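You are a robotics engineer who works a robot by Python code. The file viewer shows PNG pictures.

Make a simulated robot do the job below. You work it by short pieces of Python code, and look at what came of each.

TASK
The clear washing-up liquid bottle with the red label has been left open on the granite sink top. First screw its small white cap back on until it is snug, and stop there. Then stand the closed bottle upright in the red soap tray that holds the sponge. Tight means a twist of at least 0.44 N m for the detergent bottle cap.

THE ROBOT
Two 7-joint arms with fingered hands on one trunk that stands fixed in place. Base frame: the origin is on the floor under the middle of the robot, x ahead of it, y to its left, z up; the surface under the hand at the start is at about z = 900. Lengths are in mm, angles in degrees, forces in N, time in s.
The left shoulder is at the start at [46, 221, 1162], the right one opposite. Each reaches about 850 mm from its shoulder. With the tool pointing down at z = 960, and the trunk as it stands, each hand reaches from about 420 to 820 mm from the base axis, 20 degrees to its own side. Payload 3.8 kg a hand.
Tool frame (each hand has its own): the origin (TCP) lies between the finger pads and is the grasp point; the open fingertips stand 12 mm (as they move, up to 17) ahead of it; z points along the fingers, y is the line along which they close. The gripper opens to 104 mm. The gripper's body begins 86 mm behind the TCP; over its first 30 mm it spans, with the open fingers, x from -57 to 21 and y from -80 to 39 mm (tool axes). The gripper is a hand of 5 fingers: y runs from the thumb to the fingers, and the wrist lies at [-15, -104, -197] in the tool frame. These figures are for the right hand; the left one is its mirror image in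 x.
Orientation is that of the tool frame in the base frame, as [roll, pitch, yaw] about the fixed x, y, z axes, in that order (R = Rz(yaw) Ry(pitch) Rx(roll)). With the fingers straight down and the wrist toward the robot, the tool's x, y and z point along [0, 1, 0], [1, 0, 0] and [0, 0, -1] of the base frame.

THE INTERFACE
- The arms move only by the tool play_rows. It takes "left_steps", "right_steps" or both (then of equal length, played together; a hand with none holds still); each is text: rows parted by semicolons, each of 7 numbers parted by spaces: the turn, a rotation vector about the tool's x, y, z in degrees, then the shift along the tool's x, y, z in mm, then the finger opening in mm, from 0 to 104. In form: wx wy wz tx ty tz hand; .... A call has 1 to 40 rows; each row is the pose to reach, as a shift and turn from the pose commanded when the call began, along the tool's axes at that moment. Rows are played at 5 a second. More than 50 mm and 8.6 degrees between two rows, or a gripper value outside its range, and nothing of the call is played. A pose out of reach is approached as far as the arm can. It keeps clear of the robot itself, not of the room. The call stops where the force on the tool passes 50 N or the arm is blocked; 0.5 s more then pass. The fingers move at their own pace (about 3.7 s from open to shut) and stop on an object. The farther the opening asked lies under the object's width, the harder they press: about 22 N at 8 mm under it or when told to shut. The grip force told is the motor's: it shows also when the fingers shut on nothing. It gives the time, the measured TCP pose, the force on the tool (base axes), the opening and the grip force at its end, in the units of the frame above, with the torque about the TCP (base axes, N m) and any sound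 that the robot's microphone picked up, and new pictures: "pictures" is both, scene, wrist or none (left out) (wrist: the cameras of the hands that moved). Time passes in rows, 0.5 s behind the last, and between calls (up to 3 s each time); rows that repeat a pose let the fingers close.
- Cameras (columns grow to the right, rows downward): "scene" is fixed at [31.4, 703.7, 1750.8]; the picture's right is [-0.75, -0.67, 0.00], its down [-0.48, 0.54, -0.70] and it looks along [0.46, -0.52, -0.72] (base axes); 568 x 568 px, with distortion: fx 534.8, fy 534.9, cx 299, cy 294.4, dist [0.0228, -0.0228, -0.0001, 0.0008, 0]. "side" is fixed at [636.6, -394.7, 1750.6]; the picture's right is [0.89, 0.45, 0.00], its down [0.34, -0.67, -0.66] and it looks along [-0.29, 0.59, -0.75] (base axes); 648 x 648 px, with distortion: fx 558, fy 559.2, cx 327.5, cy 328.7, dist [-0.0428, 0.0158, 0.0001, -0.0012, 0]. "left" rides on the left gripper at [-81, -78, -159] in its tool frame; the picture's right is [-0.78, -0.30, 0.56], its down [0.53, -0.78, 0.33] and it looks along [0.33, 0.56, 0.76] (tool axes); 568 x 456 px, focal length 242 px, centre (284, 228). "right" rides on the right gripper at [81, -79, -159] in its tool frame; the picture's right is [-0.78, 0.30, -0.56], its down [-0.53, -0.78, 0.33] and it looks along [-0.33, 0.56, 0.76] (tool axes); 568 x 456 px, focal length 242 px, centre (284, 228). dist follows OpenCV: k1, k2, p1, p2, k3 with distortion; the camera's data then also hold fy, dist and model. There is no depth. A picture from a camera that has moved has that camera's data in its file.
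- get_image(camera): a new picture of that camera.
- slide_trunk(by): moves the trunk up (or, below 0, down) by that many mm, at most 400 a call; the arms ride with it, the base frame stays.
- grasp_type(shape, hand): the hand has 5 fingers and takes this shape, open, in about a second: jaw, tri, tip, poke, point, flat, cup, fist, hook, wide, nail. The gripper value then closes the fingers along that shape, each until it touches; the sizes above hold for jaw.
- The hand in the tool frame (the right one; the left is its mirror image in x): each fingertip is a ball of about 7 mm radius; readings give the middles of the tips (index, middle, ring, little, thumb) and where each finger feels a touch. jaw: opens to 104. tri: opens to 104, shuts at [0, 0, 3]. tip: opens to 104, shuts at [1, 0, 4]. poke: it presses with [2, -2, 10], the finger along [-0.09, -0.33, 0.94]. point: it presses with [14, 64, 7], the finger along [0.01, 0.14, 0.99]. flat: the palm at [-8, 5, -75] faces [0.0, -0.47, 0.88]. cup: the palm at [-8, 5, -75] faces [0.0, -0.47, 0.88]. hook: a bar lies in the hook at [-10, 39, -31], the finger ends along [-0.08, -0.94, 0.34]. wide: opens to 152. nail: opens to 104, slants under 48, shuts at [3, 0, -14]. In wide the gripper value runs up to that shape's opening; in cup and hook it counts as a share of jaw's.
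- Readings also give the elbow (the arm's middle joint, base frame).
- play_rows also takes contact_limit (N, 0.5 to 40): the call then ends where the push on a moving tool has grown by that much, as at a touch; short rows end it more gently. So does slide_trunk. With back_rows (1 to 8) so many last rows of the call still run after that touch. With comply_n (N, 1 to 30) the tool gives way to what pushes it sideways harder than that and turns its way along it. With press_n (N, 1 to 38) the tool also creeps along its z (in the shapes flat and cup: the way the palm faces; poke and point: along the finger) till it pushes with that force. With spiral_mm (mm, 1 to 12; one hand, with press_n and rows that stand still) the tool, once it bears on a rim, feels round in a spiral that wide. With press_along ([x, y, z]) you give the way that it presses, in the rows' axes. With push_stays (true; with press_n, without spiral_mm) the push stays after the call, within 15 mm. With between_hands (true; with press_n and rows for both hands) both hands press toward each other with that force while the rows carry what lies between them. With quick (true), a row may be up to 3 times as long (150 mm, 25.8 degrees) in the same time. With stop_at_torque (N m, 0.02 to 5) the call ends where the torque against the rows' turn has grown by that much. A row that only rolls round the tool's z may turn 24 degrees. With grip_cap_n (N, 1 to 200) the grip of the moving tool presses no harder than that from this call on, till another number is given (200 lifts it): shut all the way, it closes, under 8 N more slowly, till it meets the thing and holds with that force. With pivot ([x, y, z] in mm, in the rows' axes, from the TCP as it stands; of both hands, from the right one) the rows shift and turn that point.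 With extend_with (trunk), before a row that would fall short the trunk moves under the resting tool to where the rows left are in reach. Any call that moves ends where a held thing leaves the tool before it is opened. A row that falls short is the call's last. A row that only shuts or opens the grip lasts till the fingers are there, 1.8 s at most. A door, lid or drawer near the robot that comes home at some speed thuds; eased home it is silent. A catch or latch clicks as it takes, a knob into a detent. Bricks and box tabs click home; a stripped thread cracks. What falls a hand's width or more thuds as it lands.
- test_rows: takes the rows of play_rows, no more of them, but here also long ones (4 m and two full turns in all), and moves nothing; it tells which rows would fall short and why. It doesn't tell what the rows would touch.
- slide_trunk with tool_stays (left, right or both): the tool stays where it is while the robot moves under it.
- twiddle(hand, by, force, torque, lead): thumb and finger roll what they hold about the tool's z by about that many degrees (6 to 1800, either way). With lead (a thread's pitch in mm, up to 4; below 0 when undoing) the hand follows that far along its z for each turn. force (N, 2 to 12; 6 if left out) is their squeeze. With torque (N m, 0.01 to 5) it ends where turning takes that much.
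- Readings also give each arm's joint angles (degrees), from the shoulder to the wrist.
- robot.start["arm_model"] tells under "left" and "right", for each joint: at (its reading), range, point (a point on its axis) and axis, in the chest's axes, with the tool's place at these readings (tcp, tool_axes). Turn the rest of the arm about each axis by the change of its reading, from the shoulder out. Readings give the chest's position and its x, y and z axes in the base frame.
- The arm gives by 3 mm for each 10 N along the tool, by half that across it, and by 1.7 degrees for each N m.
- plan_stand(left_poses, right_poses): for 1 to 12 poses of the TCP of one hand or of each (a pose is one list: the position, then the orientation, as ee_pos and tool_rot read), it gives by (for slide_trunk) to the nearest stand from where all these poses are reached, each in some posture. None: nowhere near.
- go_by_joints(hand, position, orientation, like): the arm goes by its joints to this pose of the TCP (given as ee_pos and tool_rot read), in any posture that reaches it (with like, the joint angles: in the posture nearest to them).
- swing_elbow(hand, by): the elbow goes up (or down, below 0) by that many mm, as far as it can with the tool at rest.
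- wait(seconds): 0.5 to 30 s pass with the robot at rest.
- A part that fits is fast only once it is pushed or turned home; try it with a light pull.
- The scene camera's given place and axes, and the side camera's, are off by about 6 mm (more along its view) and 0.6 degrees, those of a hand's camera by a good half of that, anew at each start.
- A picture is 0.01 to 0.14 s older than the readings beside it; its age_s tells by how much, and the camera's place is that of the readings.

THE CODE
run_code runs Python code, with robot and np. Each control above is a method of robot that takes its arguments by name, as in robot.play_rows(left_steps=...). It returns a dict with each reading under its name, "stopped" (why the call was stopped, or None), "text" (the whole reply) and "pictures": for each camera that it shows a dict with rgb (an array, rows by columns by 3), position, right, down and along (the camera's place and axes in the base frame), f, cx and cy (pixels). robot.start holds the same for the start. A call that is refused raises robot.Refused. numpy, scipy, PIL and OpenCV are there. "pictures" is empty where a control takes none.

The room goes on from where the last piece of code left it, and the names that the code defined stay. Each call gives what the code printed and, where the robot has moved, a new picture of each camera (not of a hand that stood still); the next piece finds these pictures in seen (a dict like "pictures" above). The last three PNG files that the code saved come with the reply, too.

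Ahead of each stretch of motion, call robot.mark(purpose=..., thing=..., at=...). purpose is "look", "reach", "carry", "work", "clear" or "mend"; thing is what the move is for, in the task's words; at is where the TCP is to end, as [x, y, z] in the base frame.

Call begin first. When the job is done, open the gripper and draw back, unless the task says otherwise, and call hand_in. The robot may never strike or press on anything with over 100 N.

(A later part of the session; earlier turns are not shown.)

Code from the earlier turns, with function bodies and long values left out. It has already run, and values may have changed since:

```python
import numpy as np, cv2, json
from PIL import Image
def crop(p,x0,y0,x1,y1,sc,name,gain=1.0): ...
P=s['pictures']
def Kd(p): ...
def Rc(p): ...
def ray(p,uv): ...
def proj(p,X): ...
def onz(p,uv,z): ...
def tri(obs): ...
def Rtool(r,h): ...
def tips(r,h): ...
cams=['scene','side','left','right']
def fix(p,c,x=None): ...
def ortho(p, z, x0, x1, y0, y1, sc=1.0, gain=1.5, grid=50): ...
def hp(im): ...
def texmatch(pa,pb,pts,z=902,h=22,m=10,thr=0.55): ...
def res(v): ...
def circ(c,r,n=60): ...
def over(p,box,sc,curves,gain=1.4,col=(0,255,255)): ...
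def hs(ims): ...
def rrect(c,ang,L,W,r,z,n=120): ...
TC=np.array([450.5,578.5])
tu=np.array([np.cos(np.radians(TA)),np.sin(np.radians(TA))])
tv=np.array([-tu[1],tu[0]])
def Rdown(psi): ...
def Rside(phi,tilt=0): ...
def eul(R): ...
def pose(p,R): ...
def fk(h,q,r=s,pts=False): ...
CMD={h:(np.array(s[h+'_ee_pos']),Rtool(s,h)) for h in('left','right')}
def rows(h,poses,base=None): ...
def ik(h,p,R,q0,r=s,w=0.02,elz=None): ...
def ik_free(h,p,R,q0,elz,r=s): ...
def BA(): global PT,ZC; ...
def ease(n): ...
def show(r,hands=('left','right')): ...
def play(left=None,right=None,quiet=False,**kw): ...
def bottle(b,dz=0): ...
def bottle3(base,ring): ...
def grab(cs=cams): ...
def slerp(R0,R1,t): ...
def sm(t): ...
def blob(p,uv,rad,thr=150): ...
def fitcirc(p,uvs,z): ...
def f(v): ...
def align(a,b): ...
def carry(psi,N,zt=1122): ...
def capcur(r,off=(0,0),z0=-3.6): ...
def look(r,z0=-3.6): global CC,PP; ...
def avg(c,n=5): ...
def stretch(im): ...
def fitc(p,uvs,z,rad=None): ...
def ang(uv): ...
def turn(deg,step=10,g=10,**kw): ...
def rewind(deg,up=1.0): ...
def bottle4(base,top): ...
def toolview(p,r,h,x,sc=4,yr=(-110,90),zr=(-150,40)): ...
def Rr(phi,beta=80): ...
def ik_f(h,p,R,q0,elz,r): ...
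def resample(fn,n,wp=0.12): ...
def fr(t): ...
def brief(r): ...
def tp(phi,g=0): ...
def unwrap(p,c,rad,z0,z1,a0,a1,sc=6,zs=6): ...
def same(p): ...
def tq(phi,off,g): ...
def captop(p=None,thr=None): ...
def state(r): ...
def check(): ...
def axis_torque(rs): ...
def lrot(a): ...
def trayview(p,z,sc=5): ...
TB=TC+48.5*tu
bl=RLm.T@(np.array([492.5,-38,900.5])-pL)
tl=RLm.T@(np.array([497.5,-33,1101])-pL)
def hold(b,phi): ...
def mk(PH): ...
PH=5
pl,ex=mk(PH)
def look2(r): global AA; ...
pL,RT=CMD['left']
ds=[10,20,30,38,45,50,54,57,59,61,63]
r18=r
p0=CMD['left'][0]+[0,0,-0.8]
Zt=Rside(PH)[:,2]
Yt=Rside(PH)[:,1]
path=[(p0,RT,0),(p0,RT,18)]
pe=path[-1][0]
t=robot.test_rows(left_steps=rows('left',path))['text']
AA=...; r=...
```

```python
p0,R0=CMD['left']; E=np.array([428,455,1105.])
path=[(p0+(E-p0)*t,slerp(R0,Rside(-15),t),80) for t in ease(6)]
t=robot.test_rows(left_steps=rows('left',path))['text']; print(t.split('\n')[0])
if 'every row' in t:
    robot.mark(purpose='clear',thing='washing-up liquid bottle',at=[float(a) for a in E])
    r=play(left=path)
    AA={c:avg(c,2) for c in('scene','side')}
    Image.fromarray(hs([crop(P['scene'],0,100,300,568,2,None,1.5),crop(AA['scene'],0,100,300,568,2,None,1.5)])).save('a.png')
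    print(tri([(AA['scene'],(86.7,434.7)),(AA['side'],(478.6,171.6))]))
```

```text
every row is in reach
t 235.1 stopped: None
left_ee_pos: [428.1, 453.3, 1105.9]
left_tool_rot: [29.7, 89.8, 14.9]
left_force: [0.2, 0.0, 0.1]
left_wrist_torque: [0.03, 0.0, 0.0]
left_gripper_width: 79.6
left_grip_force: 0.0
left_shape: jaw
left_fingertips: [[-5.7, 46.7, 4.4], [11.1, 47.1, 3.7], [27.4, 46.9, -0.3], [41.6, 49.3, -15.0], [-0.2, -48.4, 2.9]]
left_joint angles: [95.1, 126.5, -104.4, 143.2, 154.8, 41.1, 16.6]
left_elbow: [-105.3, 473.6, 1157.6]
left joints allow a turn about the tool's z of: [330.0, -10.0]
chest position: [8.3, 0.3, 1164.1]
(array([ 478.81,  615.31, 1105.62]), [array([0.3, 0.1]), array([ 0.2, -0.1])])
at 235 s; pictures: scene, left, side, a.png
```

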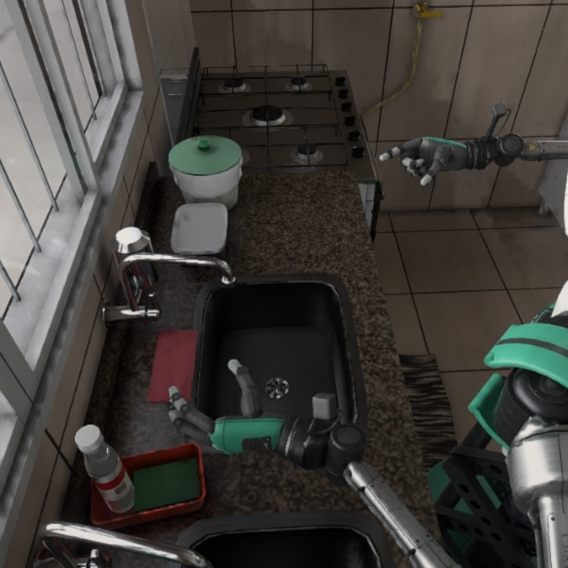

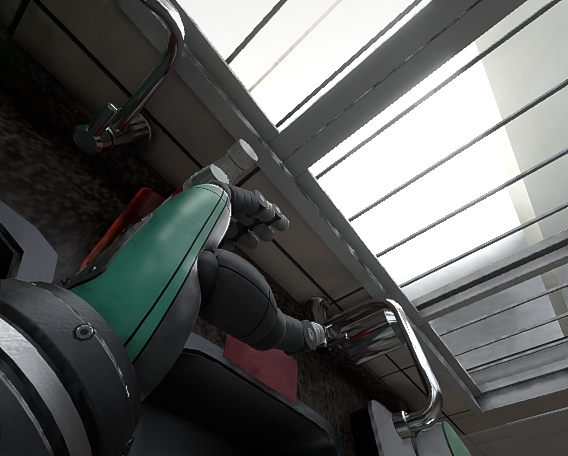

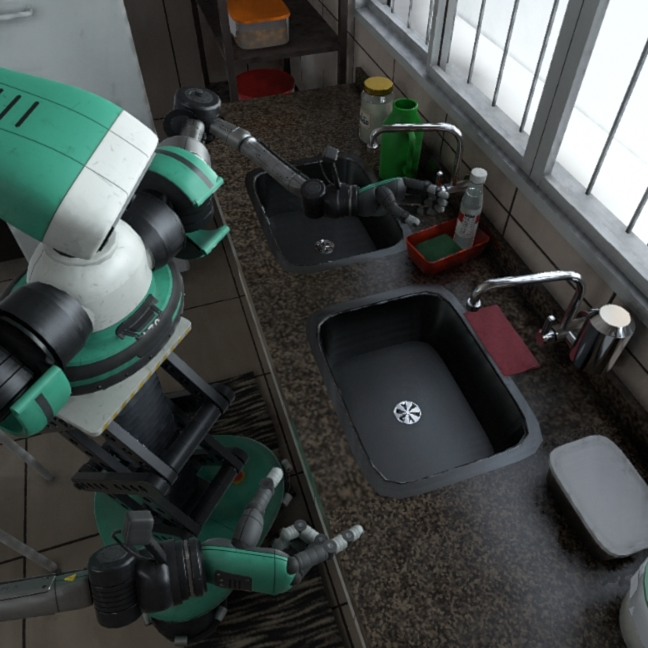

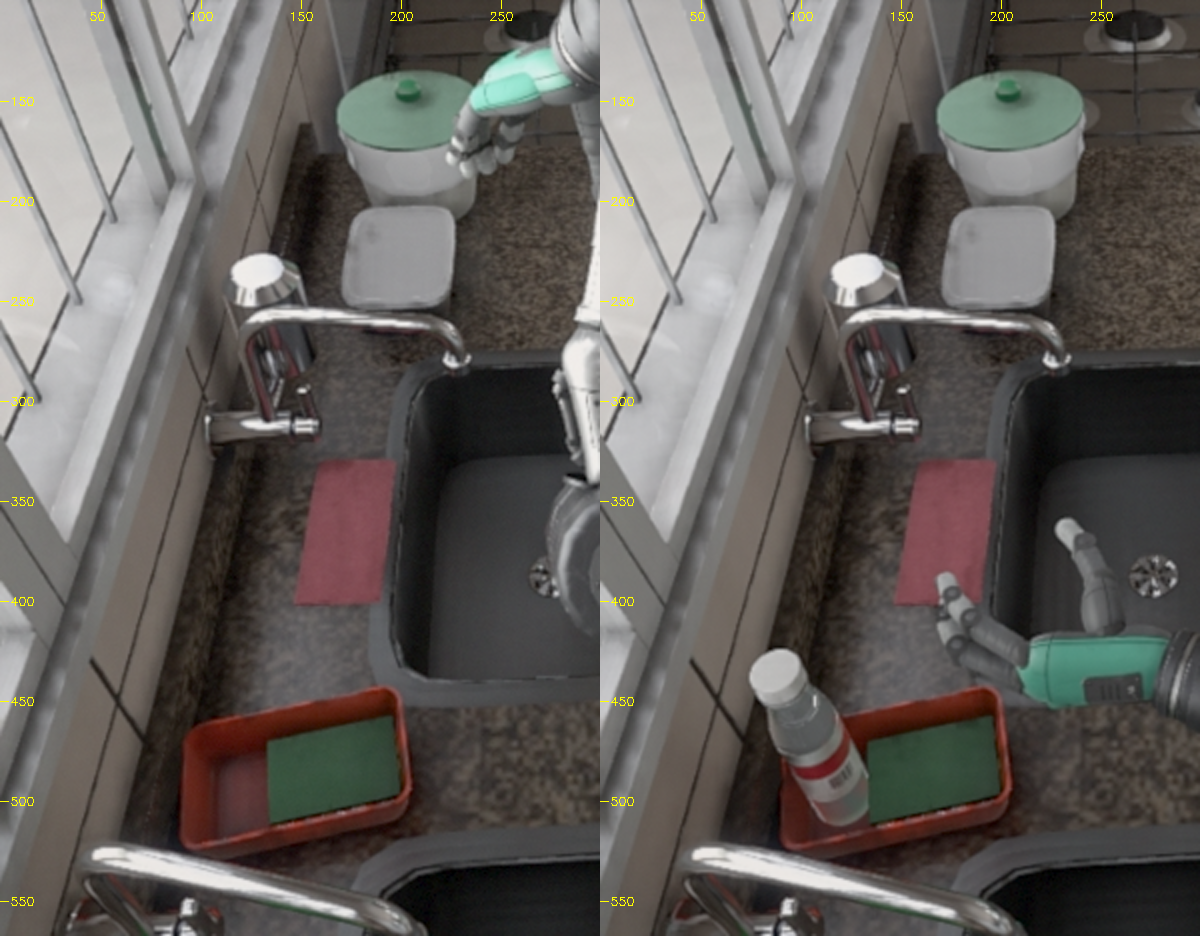

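Request:
hand_in()

```text
Handed in.
```

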